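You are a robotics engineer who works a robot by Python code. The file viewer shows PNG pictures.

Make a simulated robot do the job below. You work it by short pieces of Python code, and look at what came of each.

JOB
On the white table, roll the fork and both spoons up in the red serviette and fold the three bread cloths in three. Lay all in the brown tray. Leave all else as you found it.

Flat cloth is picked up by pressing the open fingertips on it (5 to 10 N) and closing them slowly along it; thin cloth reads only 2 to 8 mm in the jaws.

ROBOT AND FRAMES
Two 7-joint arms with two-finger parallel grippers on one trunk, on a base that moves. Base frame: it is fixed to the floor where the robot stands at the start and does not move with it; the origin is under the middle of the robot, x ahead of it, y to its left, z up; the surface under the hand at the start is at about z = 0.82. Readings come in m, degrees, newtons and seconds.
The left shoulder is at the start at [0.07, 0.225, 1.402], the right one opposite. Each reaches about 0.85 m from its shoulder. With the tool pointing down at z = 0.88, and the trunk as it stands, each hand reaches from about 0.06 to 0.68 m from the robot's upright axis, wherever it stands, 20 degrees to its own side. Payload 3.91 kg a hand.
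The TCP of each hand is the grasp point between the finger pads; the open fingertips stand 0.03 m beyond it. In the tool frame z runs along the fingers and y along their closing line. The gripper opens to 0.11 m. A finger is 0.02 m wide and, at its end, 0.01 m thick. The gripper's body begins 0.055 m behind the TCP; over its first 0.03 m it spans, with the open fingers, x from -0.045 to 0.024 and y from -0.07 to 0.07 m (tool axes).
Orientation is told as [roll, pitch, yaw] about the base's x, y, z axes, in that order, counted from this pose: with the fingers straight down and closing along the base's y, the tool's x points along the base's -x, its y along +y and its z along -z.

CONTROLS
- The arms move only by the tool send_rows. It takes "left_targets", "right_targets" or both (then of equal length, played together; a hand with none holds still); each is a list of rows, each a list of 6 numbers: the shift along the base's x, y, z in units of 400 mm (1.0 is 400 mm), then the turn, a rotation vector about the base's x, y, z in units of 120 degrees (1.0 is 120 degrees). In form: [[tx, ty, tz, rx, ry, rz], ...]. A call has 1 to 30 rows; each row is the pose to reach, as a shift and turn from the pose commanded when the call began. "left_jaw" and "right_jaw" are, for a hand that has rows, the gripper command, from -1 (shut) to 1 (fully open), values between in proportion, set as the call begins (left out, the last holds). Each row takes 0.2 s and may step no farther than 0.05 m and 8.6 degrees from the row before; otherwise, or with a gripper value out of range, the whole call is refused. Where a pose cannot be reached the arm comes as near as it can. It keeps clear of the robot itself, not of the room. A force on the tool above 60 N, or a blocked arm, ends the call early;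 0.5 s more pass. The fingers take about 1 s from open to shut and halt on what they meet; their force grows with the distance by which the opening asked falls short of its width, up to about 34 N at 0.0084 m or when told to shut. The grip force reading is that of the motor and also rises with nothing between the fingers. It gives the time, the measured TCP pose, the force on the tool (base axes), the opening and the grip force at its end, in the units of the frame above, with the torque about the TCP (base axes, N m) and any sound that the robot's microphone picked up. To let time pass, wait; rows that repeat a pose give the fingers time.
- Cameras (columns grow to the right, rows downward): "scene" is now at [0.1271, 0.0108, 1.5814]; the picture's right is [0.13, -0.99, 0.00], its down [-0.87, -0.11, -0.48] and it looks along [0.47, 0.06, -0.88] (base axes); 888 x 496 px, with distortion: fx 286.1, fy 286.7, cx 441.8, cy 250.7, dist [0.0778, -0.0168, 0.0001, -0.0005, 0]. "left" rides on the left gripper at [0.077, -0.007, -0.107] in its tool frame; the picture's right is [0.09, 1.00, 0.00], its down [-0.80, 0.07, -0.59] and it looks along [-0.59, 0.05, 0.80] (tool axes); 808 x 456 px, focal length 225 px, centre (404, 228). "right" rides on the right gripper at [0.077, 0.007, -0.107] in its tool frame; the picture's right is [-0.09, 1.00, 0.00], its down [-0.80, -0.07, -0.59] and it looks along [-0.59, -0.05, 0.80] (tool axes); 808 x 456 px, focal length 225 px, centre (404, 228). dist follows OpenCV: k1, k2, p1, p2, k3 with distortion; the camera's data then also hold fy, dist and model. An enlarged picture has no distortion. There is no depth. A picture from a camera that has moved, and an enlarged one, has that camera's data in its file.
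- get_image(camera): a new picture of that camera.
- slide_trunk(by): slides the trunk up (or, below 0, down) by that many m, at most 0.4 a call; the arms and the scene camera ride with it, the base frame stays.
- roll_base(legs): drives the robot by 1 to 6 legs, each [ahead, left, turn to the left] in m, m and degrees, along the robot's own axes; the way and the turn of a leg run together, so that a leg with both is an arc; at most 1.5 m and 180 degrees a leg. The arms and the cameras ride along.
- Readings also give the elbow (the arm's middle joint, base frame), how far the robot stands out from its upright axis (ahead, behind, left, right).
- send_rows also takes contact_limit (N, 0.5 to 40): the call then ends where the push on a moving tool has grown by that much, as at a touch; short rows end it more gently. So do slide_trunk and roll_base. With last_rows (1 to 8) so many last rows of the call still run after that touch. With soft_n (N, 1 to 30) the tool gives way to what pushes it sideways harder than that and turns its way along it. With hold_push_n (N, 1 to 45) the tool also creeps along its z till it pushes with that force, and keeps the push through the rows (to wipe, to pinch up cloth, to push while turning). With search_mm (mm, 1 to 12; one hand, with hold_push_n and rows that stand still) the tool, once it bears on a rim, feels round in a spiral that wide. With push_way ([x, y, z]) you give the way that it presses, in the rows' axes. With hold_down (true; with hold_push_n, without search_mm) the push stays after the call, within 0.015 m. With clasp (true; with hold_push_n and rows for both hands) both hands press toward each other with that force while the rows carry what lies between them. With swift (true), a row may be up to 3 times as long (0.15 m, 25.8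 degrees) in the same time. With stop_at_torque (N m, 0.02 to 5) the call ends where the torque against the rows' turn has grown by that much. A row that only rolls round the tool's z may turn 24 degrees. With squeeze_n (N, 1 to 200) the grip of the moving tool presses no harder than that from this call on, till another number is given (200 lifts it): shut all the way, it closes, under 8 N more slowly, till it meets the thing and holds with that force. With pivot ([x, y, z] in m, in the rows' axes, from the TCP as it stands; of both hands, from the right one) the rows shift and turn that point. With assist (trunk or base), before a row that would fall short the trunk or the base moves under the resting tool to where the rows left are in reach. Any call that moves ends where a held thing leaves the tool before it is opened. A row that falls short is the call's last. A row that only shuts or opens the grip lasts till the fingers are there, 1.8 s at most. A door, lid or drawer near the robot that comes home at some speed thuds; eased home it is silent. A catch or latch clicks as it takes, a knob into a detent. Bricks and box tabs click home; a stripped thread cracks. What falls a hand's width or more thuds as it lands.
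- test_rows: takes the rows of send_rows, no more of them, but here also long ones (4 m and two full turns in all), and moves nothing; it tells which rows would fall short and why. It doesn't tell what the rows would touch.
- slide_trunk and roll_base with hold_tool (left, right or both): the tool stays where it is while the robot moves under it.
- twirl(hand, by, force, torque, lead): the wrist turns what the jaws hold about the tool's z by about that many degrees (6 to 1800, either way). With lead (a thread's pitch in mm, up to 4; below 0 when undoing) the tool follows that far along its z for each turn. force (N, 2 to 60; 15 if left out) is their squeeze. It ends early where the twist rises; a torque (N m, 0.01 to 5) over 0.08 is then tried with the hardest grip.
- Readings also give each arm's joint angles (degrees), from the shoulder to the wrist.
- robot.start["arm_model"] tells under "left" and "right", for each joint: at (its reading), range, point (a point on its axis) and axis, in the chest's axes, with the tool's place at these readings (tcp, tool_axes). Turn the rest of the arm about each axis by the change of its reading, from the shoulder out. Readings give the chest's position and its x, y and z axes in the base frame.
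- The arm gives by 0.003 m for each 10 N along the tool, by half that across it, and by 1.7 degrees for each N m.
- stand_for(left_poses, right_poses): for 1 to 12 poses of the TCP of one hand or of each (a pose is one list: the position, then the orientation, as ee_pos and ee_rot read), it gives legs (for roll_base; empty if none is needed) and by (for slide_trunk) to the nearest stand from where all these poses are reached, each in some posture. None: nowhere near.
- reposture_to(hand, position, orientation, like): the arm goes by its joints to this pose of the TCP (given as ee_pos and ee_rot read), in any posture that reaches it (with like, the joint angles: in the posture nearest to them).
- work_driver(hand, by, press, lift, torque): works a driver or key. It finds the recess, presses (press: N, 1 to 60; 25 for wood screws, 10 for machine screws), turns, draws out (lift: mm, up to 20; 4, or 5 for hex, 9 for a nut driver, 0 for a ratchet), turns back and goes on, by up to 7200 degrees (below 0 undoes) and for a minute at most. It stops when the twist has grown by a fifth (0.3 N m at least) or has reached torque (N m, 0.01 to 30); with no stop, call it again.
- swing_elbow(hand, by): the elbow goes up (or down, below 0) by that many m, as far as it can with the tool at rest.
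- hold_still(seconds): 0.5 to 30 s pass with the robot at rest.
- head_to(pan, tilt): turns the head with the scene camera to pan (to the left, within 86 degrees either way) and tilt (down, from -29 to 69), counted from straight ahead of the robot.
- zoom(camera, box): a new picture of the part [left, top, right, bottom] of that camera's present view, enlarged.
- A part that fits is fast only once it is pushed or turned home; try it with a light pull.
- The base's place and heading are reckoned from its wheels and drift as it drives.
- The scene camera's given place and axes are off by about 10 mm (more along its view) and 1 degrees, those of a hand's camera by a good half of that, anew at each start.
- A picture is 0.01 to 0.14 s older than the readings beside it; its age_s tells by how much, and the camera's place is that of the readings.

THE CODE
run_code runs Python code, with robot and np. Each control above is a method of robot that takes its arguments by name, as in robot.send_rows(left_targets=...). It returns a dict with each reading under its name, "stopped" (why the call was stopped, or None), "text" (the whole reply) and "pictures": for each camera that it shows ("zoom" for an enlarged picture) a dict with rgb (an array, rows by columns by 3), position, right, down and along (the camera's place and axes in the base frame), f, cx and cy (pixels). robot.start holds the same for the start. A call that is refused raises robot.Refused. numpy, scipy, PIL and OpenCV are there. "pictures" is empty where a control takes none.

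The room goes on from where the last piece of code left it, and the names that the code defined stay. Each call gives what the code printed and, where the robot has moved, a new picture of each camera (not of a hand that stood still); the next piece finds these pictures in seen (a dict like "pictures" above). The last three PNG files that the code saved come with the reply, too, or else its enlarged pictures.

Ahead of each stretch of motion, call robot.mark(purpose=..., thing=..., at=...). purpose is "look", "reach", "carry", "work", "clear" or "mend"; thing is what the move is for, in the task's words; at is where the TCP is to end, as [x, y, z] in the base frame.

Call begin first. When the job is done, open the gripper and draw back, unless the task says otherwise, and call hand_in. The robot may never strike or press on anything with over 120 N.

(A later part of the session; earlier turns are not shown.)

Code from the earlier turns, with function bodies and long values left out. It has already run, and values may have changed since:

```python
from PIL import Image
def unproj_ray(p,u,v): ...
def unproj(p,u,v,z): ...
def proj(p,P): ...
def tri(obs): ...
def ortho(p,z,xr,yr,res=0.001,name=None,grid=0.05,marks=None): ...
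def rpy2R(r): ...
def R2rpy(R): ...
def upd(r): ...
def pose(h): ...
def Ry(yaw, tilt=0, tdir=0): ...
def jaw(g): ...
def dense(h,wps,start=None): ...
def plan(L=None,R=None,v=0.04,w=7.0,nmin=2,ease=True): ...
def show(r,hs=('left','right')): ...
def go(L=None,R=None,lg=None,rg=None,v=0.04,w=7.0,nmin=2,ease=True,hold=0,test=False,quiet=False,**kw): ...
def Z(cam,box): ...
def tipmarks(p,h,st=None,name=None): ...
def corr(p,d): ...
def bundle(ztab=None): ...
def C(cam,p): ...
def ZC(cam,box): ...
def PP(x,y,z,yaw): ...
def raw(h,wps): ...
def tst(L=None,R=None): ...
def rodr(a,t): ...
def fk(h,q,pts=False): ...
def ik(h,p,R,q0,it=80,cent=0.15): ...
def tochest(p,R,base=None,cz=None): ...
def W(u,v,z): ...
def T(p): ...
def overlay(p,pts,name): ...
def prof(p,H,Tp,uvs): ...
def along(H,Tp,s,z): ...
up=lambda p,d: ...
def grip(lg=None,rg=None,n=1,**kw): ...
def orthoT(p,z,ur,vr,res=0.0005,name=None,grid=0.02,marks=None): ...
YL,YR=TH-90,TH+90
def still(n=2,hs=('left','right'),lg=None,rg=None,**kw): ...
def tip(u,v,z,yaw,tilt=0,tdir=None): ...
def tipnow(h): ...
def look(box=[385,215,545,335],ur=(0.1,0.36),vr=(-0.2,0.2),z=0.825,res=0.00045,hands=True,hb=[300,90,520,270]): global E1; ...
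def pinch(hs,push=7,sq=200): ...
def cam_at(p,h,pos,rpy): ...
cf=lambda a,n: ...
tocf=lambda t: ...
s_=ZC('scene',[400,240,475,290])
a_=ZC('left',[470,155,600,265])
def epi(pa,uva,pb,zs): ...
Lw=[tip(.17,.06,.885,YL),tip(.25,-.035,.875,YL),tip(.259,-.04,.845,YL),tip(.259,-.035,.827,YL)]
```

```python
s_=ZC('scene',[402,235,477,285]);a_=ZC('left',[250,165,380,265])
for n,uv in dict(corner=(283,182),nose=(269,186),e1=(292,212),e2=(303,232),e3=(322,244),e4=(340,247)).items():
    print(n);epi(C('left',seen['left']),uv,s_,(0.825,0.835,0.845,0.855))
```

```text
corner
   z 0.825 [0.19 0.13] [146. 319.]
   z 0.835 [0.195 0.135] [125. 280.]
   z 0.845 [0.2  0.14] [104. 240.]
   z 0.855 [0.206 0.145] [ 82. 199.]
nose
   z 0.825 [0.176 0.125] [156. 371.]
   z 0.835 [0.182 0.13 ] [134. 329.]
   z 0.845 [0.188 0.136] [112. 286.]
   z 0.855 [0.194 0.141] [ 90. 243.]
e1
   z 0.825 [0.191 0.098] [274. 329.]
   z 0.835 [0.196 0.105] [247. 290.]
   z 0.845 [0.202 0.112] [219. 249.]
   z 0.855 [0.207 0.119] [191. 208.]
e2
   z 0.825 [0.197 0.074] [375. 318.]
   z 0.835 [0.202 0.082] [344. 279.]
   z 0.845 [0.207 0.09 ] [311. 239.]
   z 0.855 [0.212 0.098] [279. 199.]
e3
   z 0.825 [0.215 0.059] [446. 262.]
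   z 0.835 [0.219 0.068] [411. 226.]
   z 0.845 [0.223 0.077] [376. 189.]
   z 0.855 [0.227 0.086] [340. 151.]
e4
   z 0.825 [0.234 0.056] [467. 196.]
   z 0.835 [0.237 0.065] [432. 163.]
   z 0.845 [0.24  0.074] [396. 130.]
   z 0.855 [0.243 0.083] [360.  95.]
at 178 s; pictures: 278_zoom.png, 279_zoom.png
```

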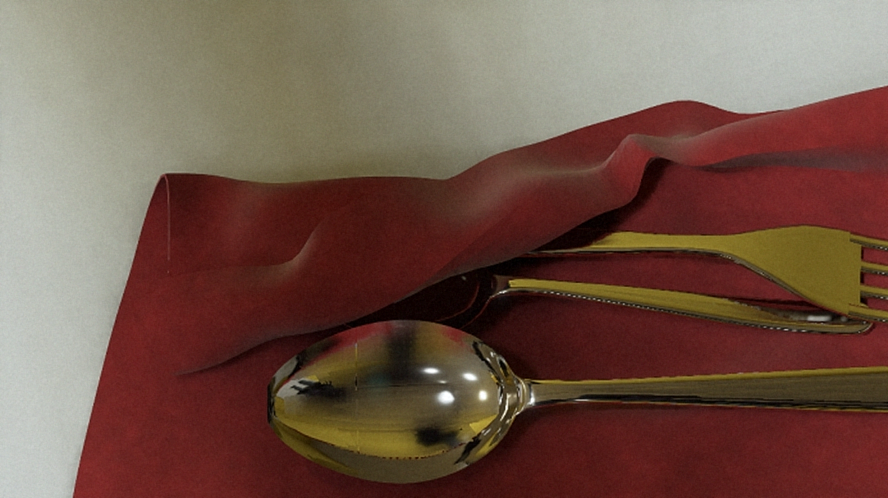

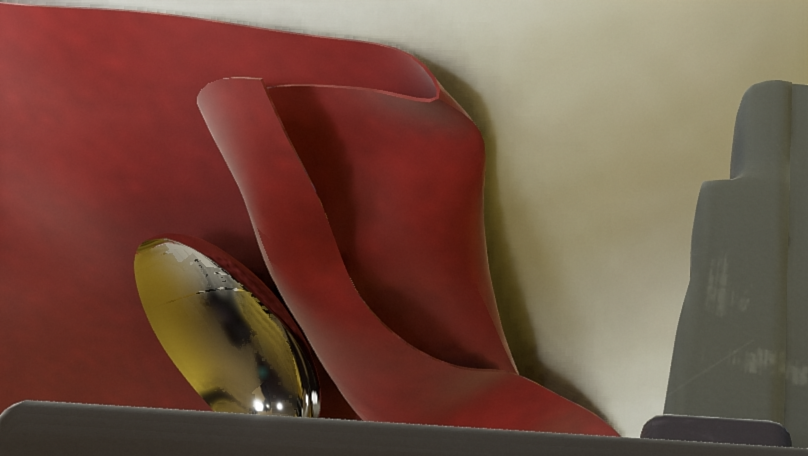

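```python
Lw=[tip(.25,.135,.88,YL),tip(.2,.116,.872,YL),tip(.195,.114,.852,YL),tip(.195,.114,.828,YL)]
Rw=[tip(.16,-.1,.885,YR),tip(.255,-.087,.875,YR),tip(.267,-.086,.85,YR),tip(.267,-.086,.823,YR)]
t_=tst(Lw,Rw)
robot.mark(purpose='mend',thing='red serviette',at=Lw[-1][0].tolist())
r=go(Lw,Rw,lg=0.036,rg=0.031,v=0.035)
a_=ZC('left',[320,120,500,270]);b_=ZC('right',[320,120,500,270])
```

```text
every row is in reach
t=180.3 stopped=None
  left [0.5076, 0.2345, 0.8574] [-0.2, -0.1, -98.8] F[0.9, 1.1, 2.0] gap 0.0361 grip 0.1 q[85, 31, -116, 103, -63, -10, 70]
  right [0.5486, 0.0266, 0.8524] [0.3, 0.1, 81.1] F[0.4, 0.4, 2.5] gap 0.0312 grip 0.1 q[84, 20, -114, 83, -63, -3, 64]
  >> left joints allow a turn about the tool's z of: [250.0, -110.0] | right joints allow a turn about the tool's z of: [120.0, -250.0] (4s real)
at 180 s; pictures: scene, right, left, 282_zoom.png, 283_zoom.png
```

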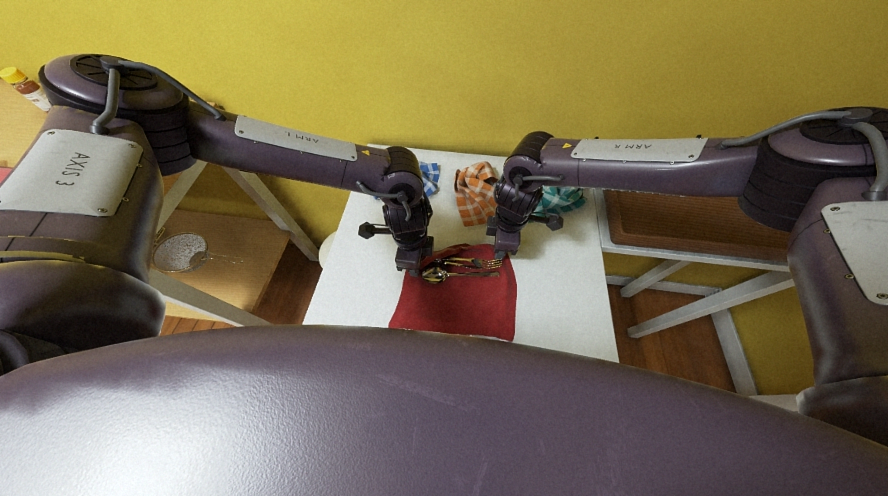

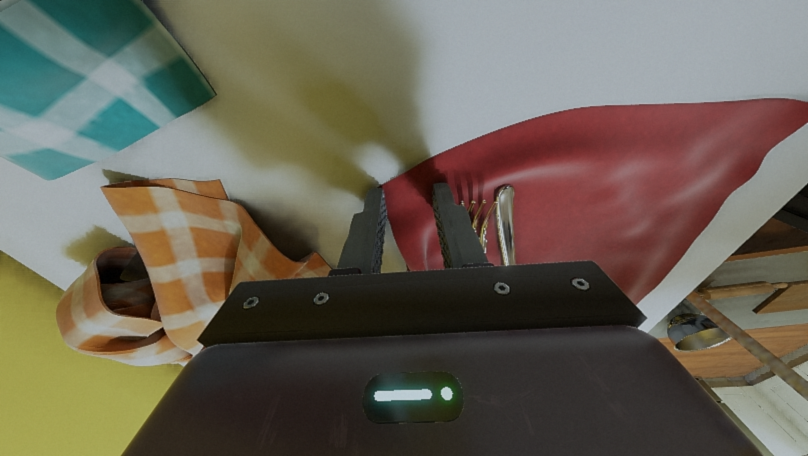

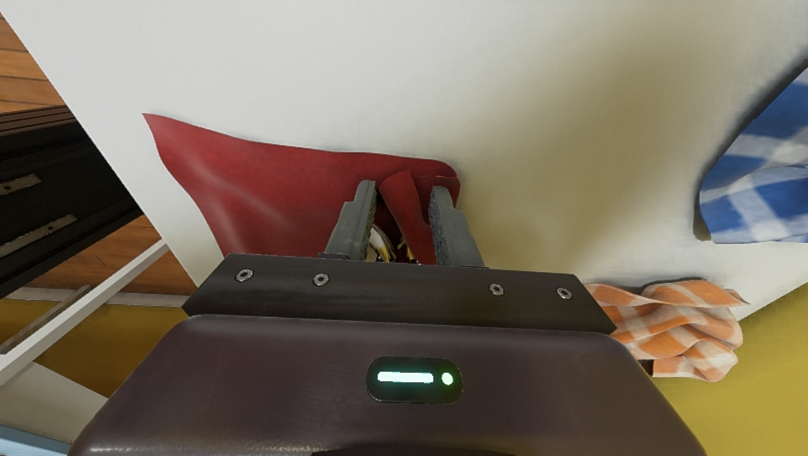

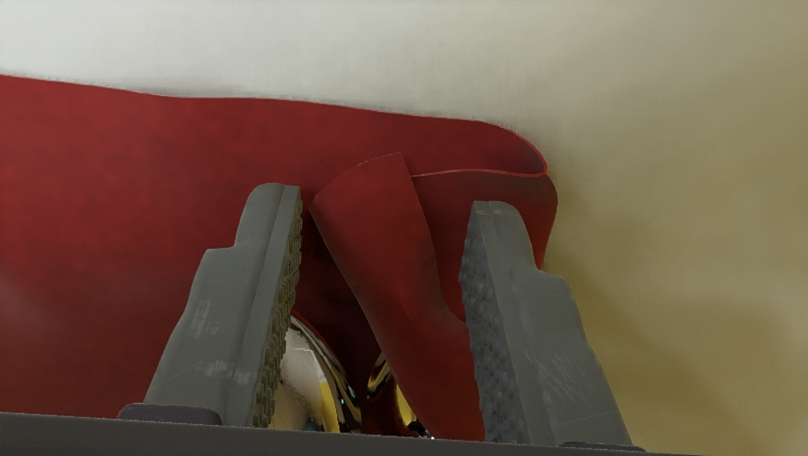

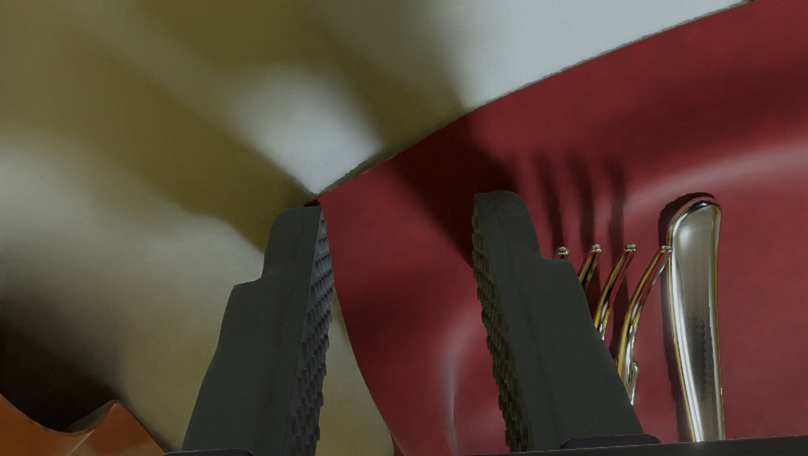

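```python
r=grip(lg=0,squeeze_n=20)
r=pinch(('right',),sq=20)
ok=r['left_finger_gap']>0.001 and r['right_finger_gap']>0.001
print(ok)
if ok:
    pL=[(.195,.115,.838,3),(.194,.117,.852,10),(.188,.12,.858,18),(.178,.122,.852,26),(.172,.123,.842,30)]
    pR=[(.264,-.093,.84,3),(.245,-.108,.858,10),(.21,-.119,.863,18),(.178,-.121,.85,26),(.165,-.121,.836,30)]
    Lw=[tip(u,v,z,YL,t) for u,v,z,t in pL];Rw=[tip(u,v,z,YR,t) for u,v,z,t in pR]
    robot.mark(purpose='work',thing='red serviette',at=Lw[-1][0].tolist())
    r=go(Lw,Rw,v=0.014,w=5)
look(box=[400,225,530,325],ur=(0.1,0.29),vr=(-0.16,0.16),res=0.00036,hb=[320,110,500,270])
```

```text
t=182.7 stopped=None
  left [0.5077, 0.2347, 0.8578] [-0.2, 0.1, -98.8] F[3.1, 2.4, 2.7] gap 0.0019 grip 20.5 q[85, 30, -116, 103, -63, -11, 71]
t=183.5 stopped=None
  right [0.5488, 0.0267, 0.852] [0.1, 0.1, 81.1] F[-1.1, 0.6, 6.3] gap 0.0312 grip 0.1 q[84, 19, -114, 83, -63, -3, 64]
t=185.5 stopped=None
  right [0.549, 0.0267, 0.8522] [-0.1, 0.1, 81.2] F[-0.6, -0.6, 8.0] gap 0.0 grip 26.6 q[84, 20, -114, 83, -63, -3, 64]
False
at 186 s; pictures: scene, right, left, o1.png, a.png, b.png
```

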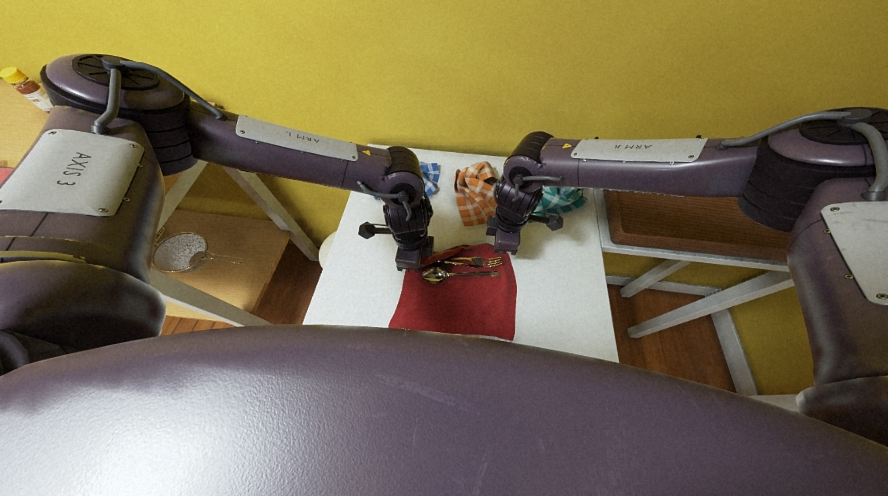

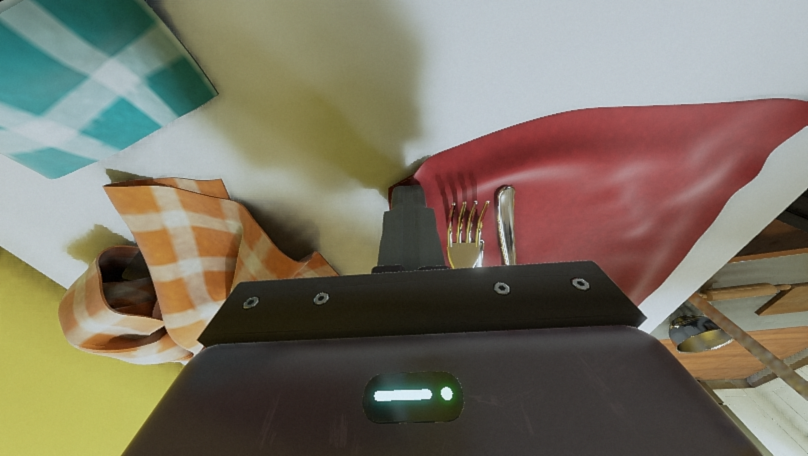

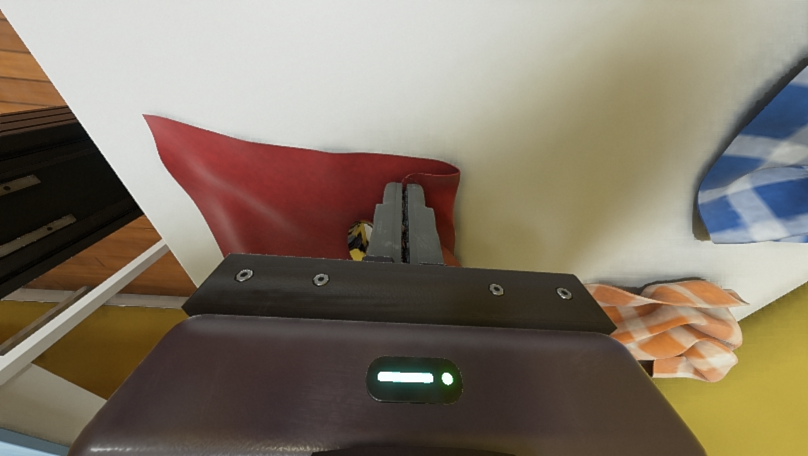

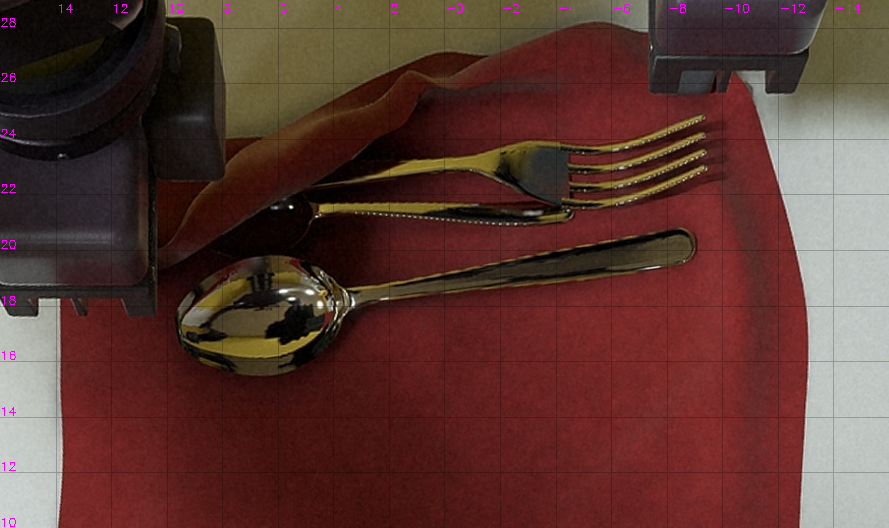

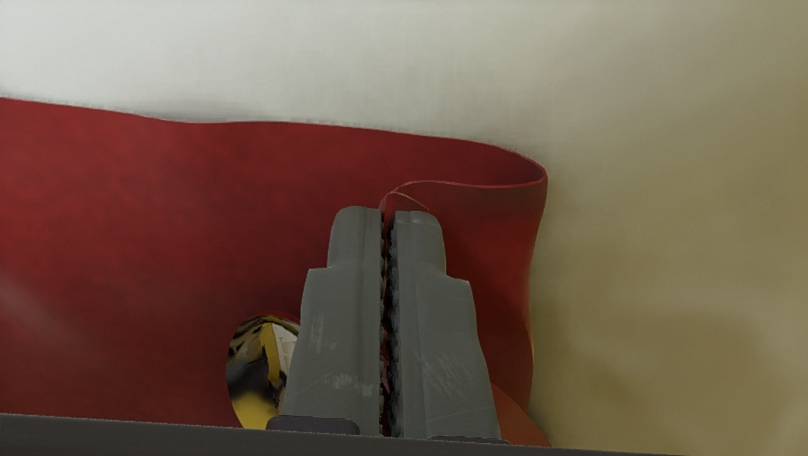

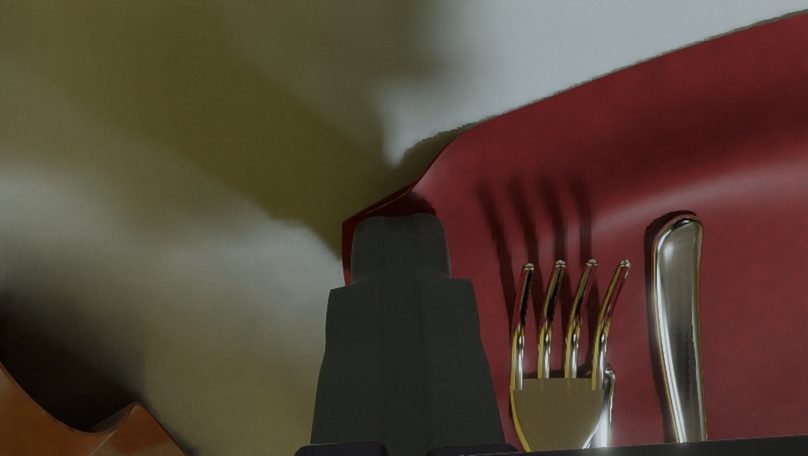

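```python
robot.mark(purpose='mend',thing='red serviette',at=tip(.267,-.086,.85,YR)[0].tolist())
r=go(R=[tip(.267,-.084,.852,YR)],v=0.012,nmin=3)
r=grip(rg=0.03)
b_=ZC('right',[330,120,490,250]);s_=ZC('scene',[470,228,530,275])
orthoT(b_,0.823,(0.21,0.31),(-0.13,-0.04),res=0.0002,grid=0.01,name='c.png')
Image.fromarray(b_['rgb']).save('b.png');Image.fromarray(s_['rgb']).save('a.png')
```

```text
t=186.7 stopped=None
  right [0.5487, 0.0281, 0.8798] [-0.1, 0.1, 81.2] F[0.3, 1.9, 2.0] gap 0.0 grip 26.7 q[86, 21, -112, 86, -66, -2, 66]
  >> right joints allow a turn about the tool's z of: [110.0, -250.0] (8s real)
t=187.7 stopped=None
  right [0.5489, 0.0282, 0.8802] [0.0, 0.1, 81.2] F[-0.3, 1.4, 1.6] gap 0.03 grip 0.0 q[86, 21, -112, 86, -66, -2, 66]
at 188 s; pictures: scene, right, c.png, b.png, a.png
```

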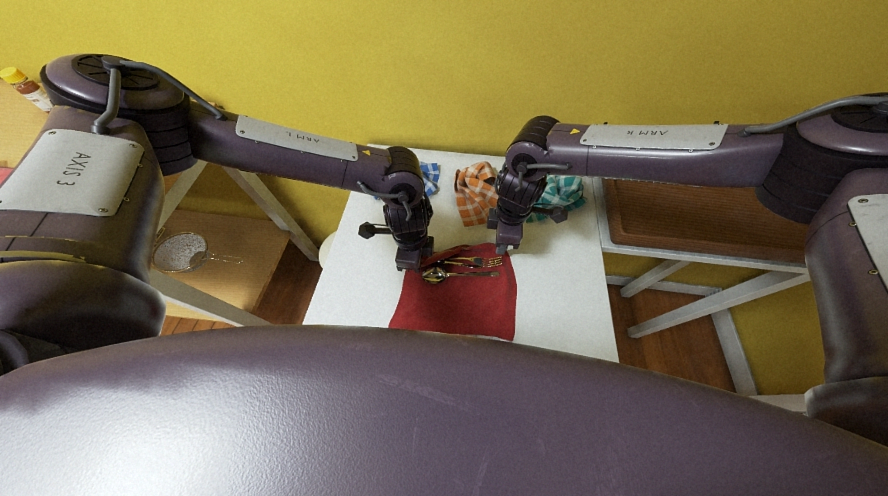

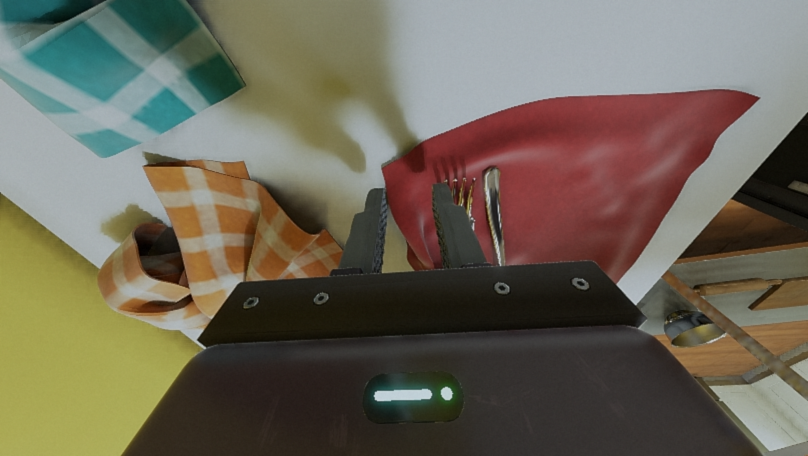

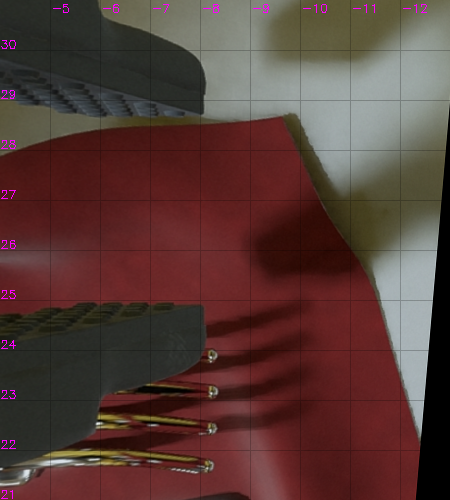

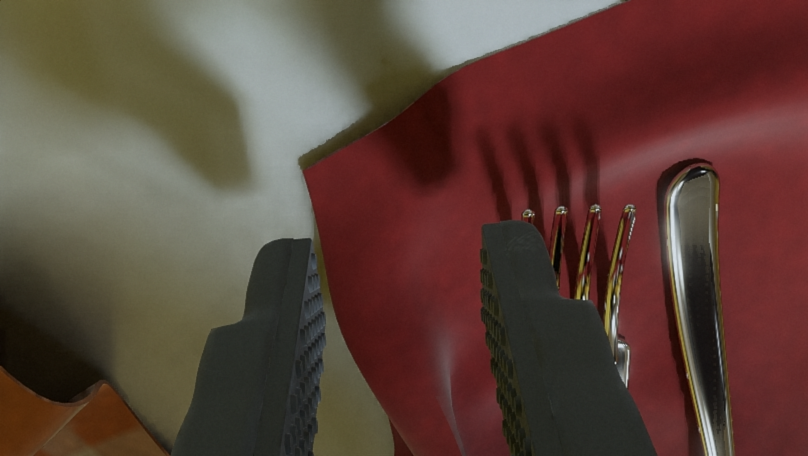

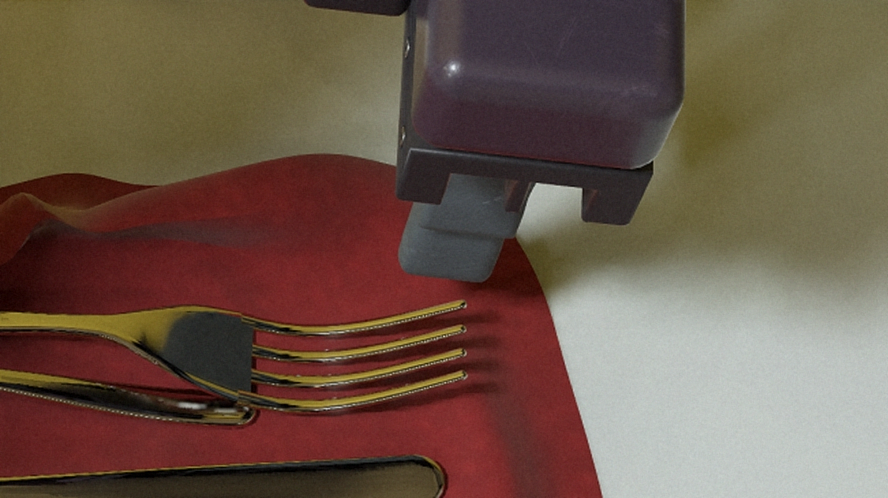

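```python
r=go(R=[tip(.2715,-.087,.823,YR)],rg=0.036,v=0.009,nmin=4)
r=pinch(('right',),push=8,sq=20)
b_=ZC('right',[330,120,490,270])
```

```text
t=189.2 stopped=None
  right [0.5528, 0.0245, 0.8526] [0.1, 0.1, 81.2] F[1.1, 0.2, 1.4] gap 0.0361 grip 0.1 q[83, 20, -113, 82, -64, -3, 63]
  >> right joints allow a turn about the tool's z of: [120.0, -250.0] (9s real)
t=190.1 stopped=None
  right [0.5535, 0.0247, 0.8516] [0.1, 0.1, 81.2] F[-0.5, -0.4, 8.9] gap 0.0361 grip 0.9 q[83, 19, -113, 82, -64, -3, 63]
t=192.1 stopped=None
  right [0.5545, 0.0249, 0.8521] [0.2, 0.1, 81.4] F[0.8, -1.1, 9.3] gap 0.0023 grip 32.2 q[83, 19, -113, 81, -64, -3, 63]
at 192 s; pictures: scene, right, 300_zoom.png
```

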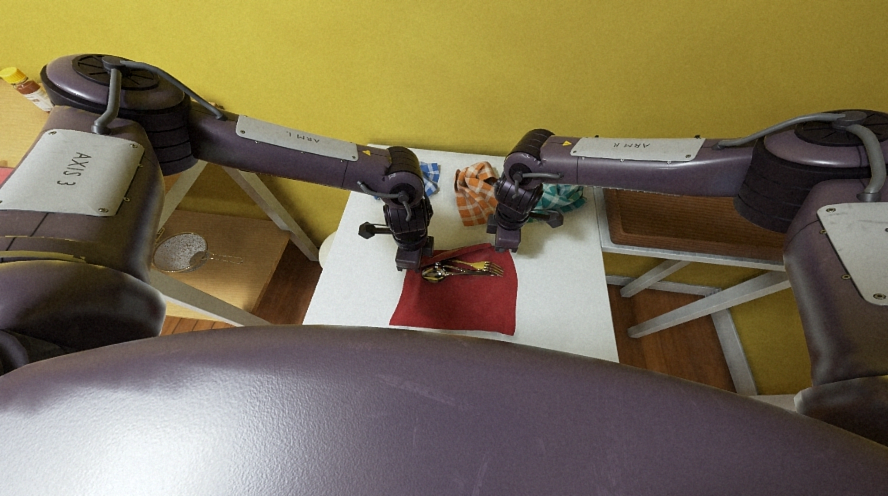

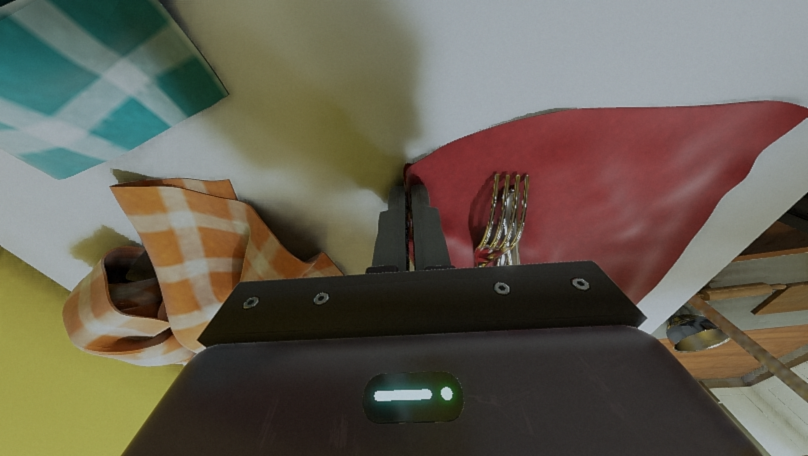

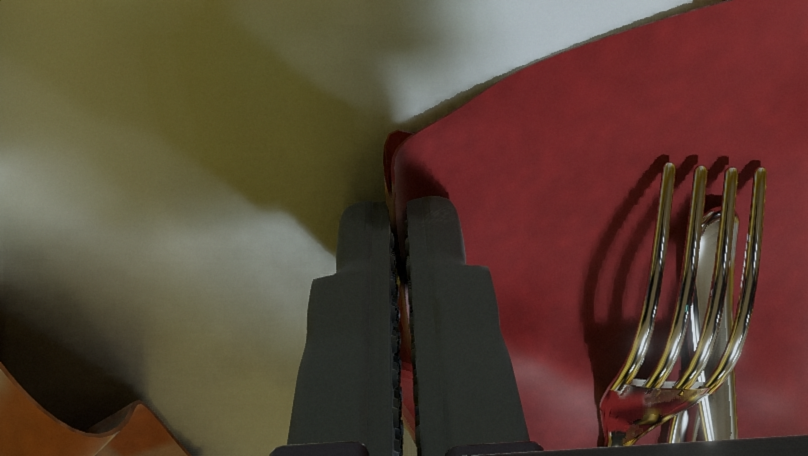

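```python
look(box=[385,225,535,345],ur=(0.04,0.3),vr=(-0.17,0.17),res=0.0004,hands=False)
print(tipnow('left'),tipnow('right'))
```

```text
[0.1943 0.1136 0.8279] [ 0.2727 -0.0867  0.8221]
at 192 s; pictures: o1.png
```

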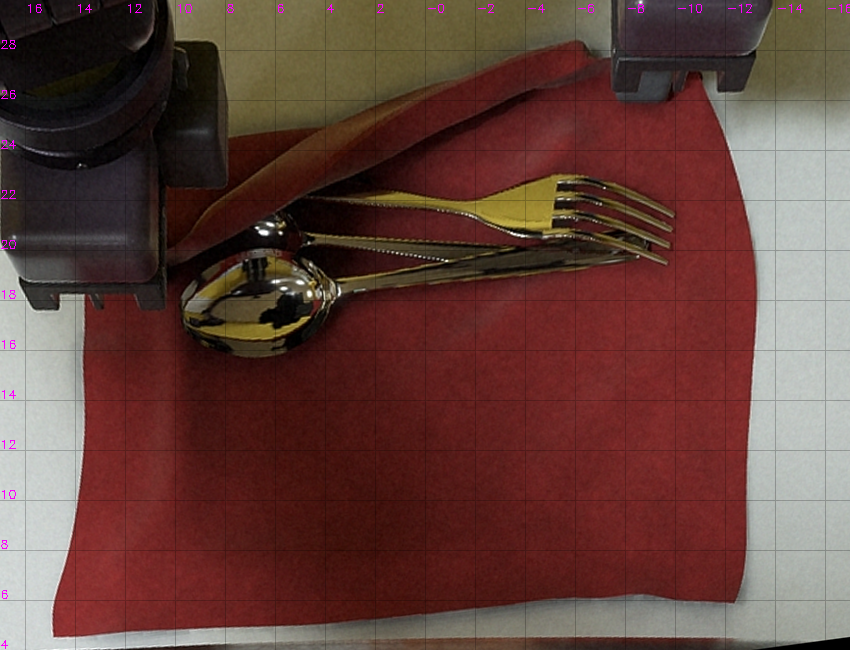

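```python
pL=[(.195,.115,.838,3),(.194,.116,.85,10),(.188,.118,.856,18),(.178,.12,.851,26),(.171,.121,.842,30)]
pR=[(.268,-.091,.84,3),(.248,-.1,.857,10),(.215,-.109,.861,18),(.185,-.113,.848,26),(.171,-.114,.835,30)]
Lw=[tip(u,v,z,YL,t) for u,v,z,t in pL];Rw=[tip(u,v,z,YR,t) for u,v,z,t in pR]
robot.mark(purpose='work',thing='red serviette',at=Lw[-1][0].tolist())
r=go(Lw,Rw,v=0.014,w=5)
look(box=[400,225,530,325],ur=(0.1,0.29),vr=(-0.16,0.16),res=0.00036,hb=[320,110,500,270])
```

```text
t=194.9 stopped=None
  left [0.4709, 0.2475, 0.868] [30.0, 0.1, -98.7] F[4.0, 0.5, 2.9] gap 0.0019 grip 20.8 q[83, 34, -125, 124, -53, -56, 80]
  right [0.4327, 0.0158, 0.8581] [-30.0, -0.1, 81.5] F[2.8, -1.0, 1.9] gap 0.0023 grip 20.8 q[80, 32, -124, 122, -54, -57, 81]
  >> left joints allow a turn about the tool's z of: [270.0, -300.0] | right joints allow a turn about the tool's z of: [290.0, -270.0] (17s real)
at 195 s; pictures: scene, right, left, o1.png, a.png, b.png
```

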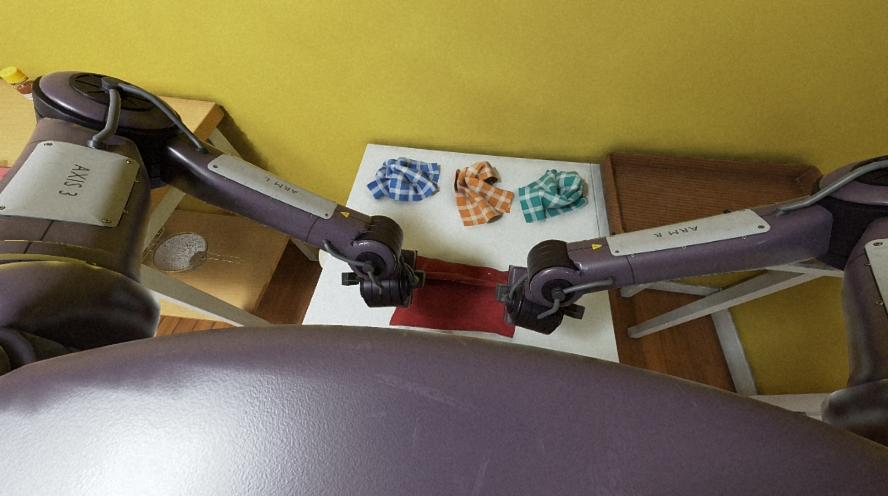

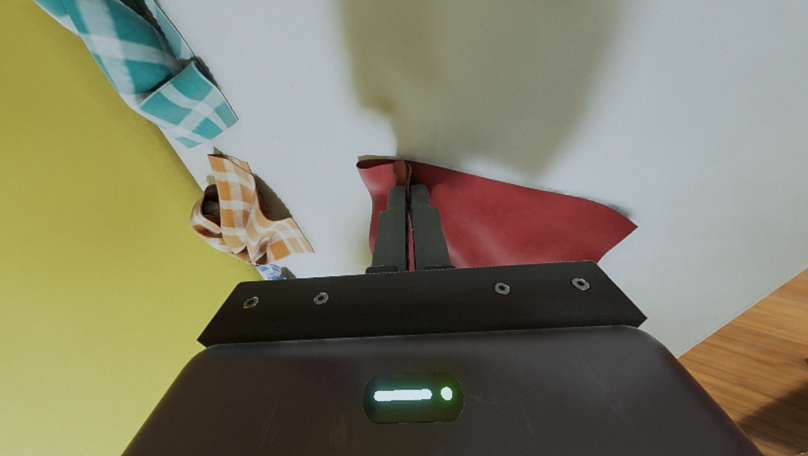

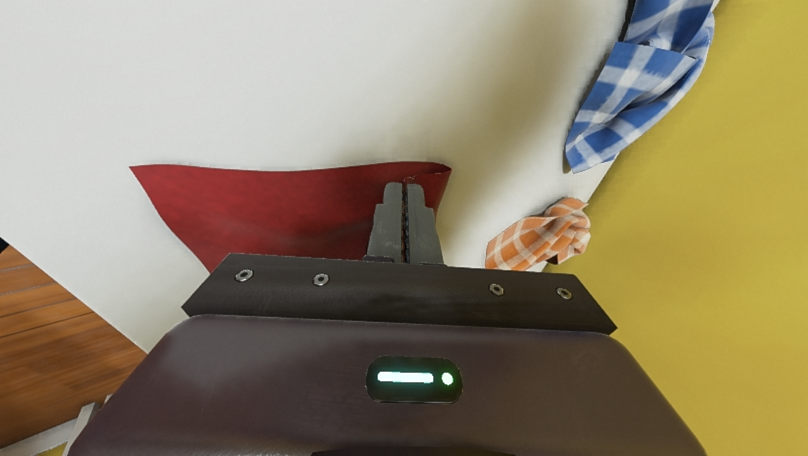

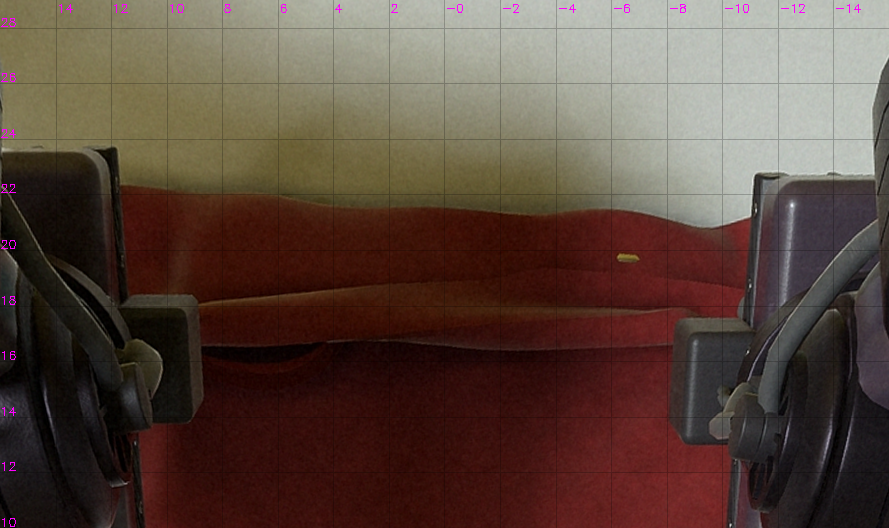

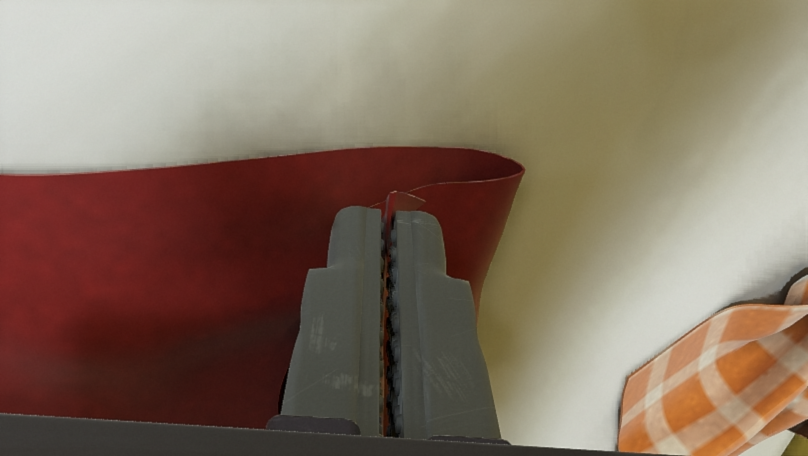

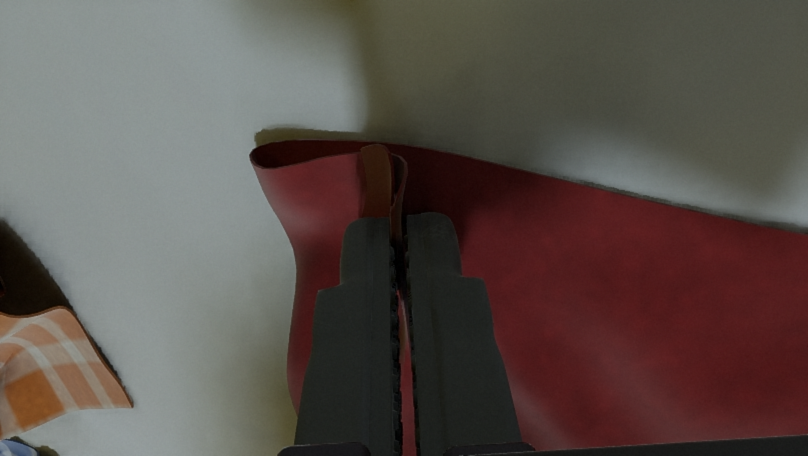

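```python
robot.mark(purpose='clear',thing='red serviette',at=W(.075,.12,.9).tolist())
r=go([tip(.174,.119,.839,YL,30)],[tip(.177,-.112,.833,YR,30)],v=0.003,nmin=3)
r=grip(0.02,0.02)
Lw=[tip(.152,.122,.846,YL,30),tip(.12,.126,.866,YL,16),tip(.075,.128,.872,YL,0)];Rw=[tip(.153,-.113,.843,YR,30),tip(.12,-.11,.866,YR,16),tip(.082,-.103,.872,YR,0)]
r=go(Lw,Rw,v=0.02,w=7)
look(box=[385,215,545,345],ur=(0.03,0.29),res=0.00045,hb=[200,90,620,280])
```

```text
t=196.0 stopped=None
  left [0.4731, 0.246, 0.8645] [29.9, -0.4, -98.7] F[2.2, 0.9, -0.6] gap 0.0019 grip 21.2 q[83, 35, -126, 123, -51, -56, 78]
  right [0.4419, 0.0167, 0.8591] [-29.8, 0.1, 81.0] F[1.6, -0.6, 0.4] gap 0.0023 grip 20.7 q[80, 31, -123, 120, -55, -56, 82]
  >> left joints allow a turn about the tool's z of: [270.0, -300.0] | right joints allow a turn about the tool's z of: [290.0, -270.0] (10s real)
t=197.1 stopped=None
  left [0.4731, 0.2461, 0.8649] [29.8, -0.4, -98.7] F[2.1, 1.4, -0.5] gap 0.0198 grip 0.1 q[83, 35, -126, 123, -51, -56, 78]
  right [0.4418, 0.0162, 0.8585] [-29.8, 0.1, 81.0] F[1.0, -1.5, 1.1] gap 0.0205 grip 0.0 q[80, 31, -123, 120, -55, -56, 81]
t=199.1 stopped=None
  left [0.3916, 0.2671, 0.9019] [0.3, 0.0, -98.9] F[2.9, 1.3, 1.7] gap 0.0198 grip 0.2 q[86, 39, -115, 130, -70, -21, 88]
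  right [0.3634, 0.0373, 0.9022] [-0.2, -0.4, 81.2] F[2.9, 0.8, 2.4] gap 0.0205 grip 0.0 q[86, 32, -113, 126, -71, -18, 92]
  >> left joints allow a turn about the tool's z of: [270.0, -80.0] | right joints allow a turn about the tool's z of: [80.0, -270.0] (8s real)
at 199 s; pictures: scene, right, left, o1.png, a.png, b.png
```

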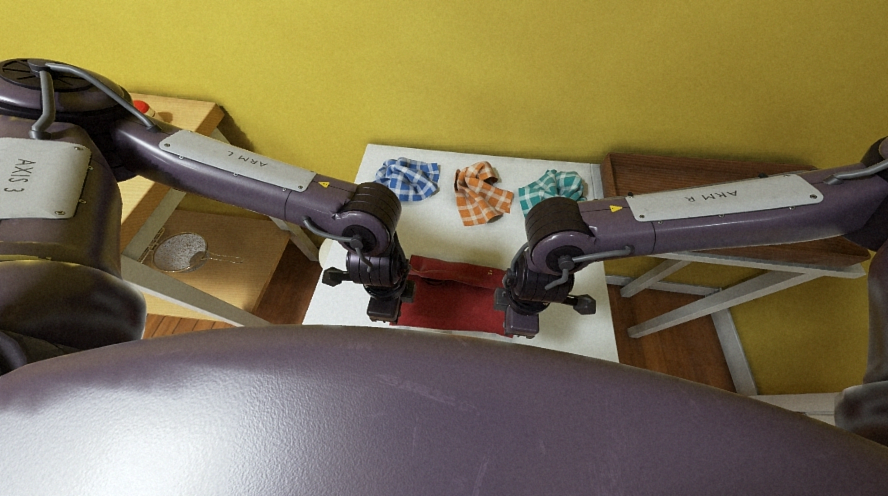

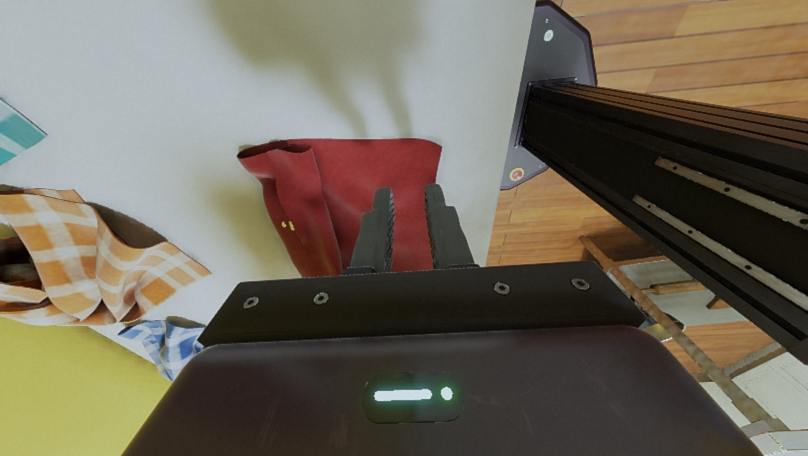

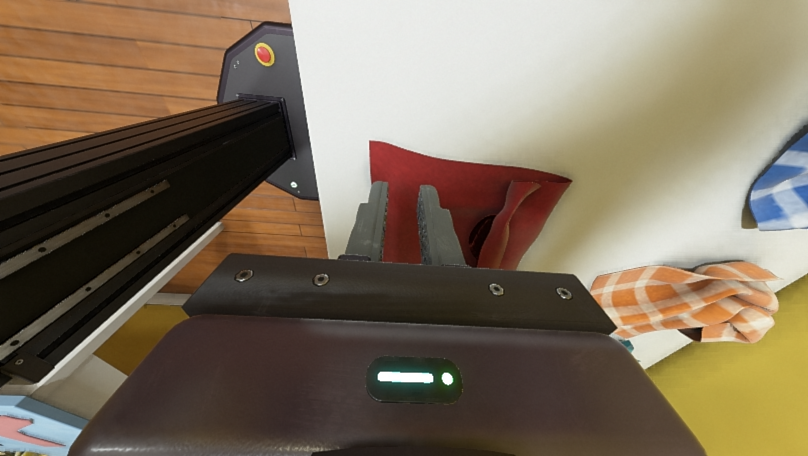

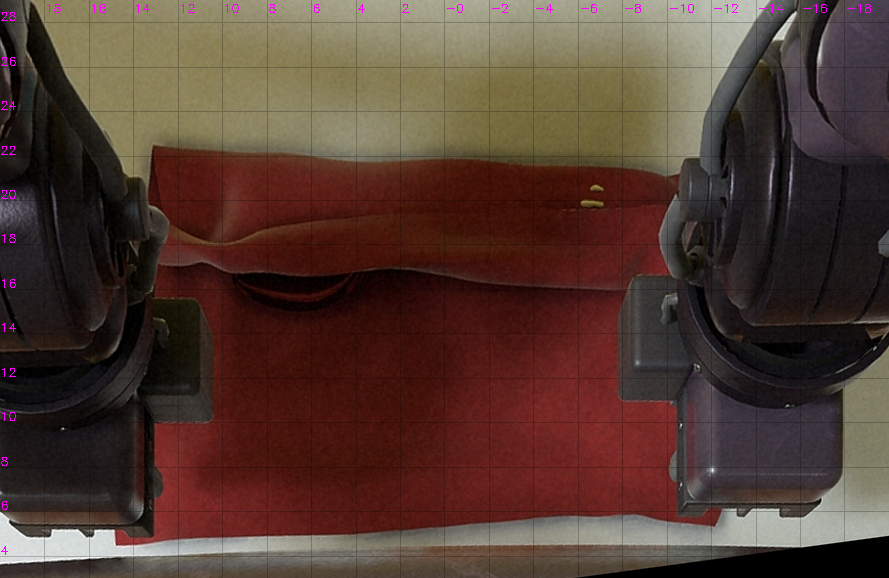

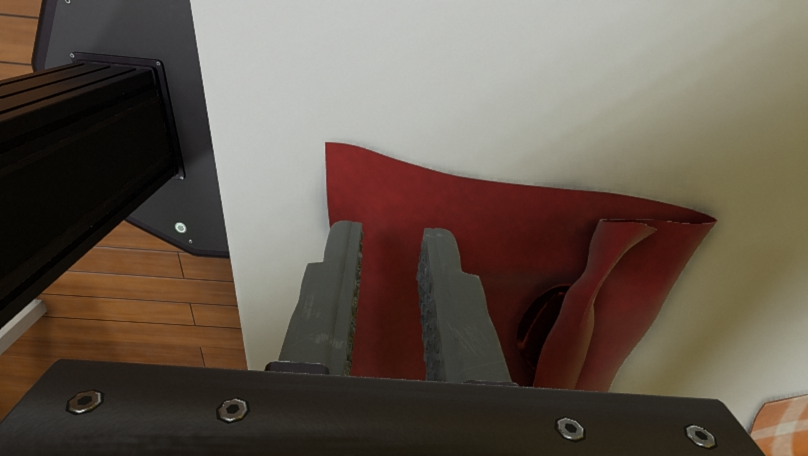

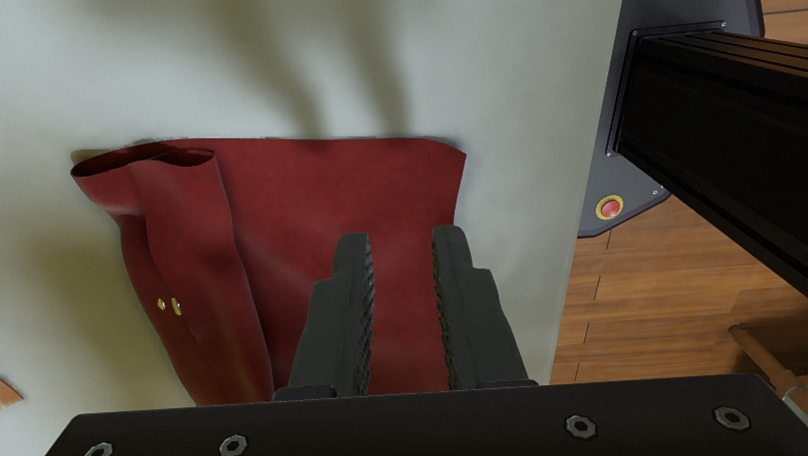

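```python
cl,cr=C('left',seen['left']),C('right',seen['right'])
cL=T(unproj(cl,369,140,.822))[:2];cR=T(unproj(cr,442,146,.822))[:2];print(cL,cR)
dL=np.array([1,-1])/2**.5;dR=np.array([1,1])/2**.5
pL=cL+0.023*dL;pR=cR+0.023*dR
Lw=[tip(*pL,.85,YL-40),tip(*pL,.823,YL-45)];Rw=[tip(*pR,.85,YR+40),tip(*pR,.823,YR+45)]
t_=tst(Lw,Rw)
robot.mark(purpose='reach',thing='red serviette',at=Lw[-1][0].tolist())
r=go(Lw,Rw,lg=0.027,rg=0.027,v=0.014,w=8)
robot.mark(purpose='work',thing='red serviette',at=Lw[-1][0].tolist())
r=pinch(('left','right'),sq=20)
look(box=[385,215,545,345],ur=(0.03,0.29),res=0.00045,hb=[300,110,520,280])
```

```text
[0.0456 0.1498] [ 0.0542 -0.1205]
every row is in reach
t=201.3 stopped=None
  left [0.3787, 0.2744, 0.8531] [0.0, 0.3, -143.9] F[1.7, 1.2, -1.0] gap 0.027 grip 0.0 q[82, 37, -123, 126, -62, -26, 38]
  right [0.3518, 0.0387, 0.8526] [0.1, 0.3, 126.5] F[0.5, 0.5, 2.3] gap 0.0274 grip 0.1 q[83, 28, -122, 122, -62, -23, 44]
  >> left joints allow a turn about the tool's z of: [220.0, -140.0] | right joints allow a turn about the tool's z of: [130.0, -230.0] (4s real)
t=202.2 stopped=None
  left [0.3792, 0.2745, 0.8513] [0.0, 0.2, -143.8] F[1.2, 2.1, 6.9] gap 0.027 grip 0.1 q[82, 37, -123, 125, -61, -26, 38]
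  right [0.3517, 0.0388, 0.8515] [0.0, 0.3, 126.4] F[1.2, 1.1, 4.8] gap 0.0274 grip 0.1 q[83, 28, -122, 121, -62, -23, 44]
t=207.4 stopped=None
  left [0.3795, 0.2739, 0.8513] [0.3, 0.1, -143.7] F[2.6, -0.3, 7.2] gap 0.0 grip 1.4 q[82, 37, -123, 125, -61, -27, 38]
  right [0.3521, 0.0394, 0.8515] [-0.1, 0.0, 126.3] F[2.2, 3.7, 4.4] gap 0.0019 grip 20.6 q[83, 28, -122, 121, -62, -23, 44]
at 207 s; pictures: scene, right, left, o1.png, a.png, b.png
```

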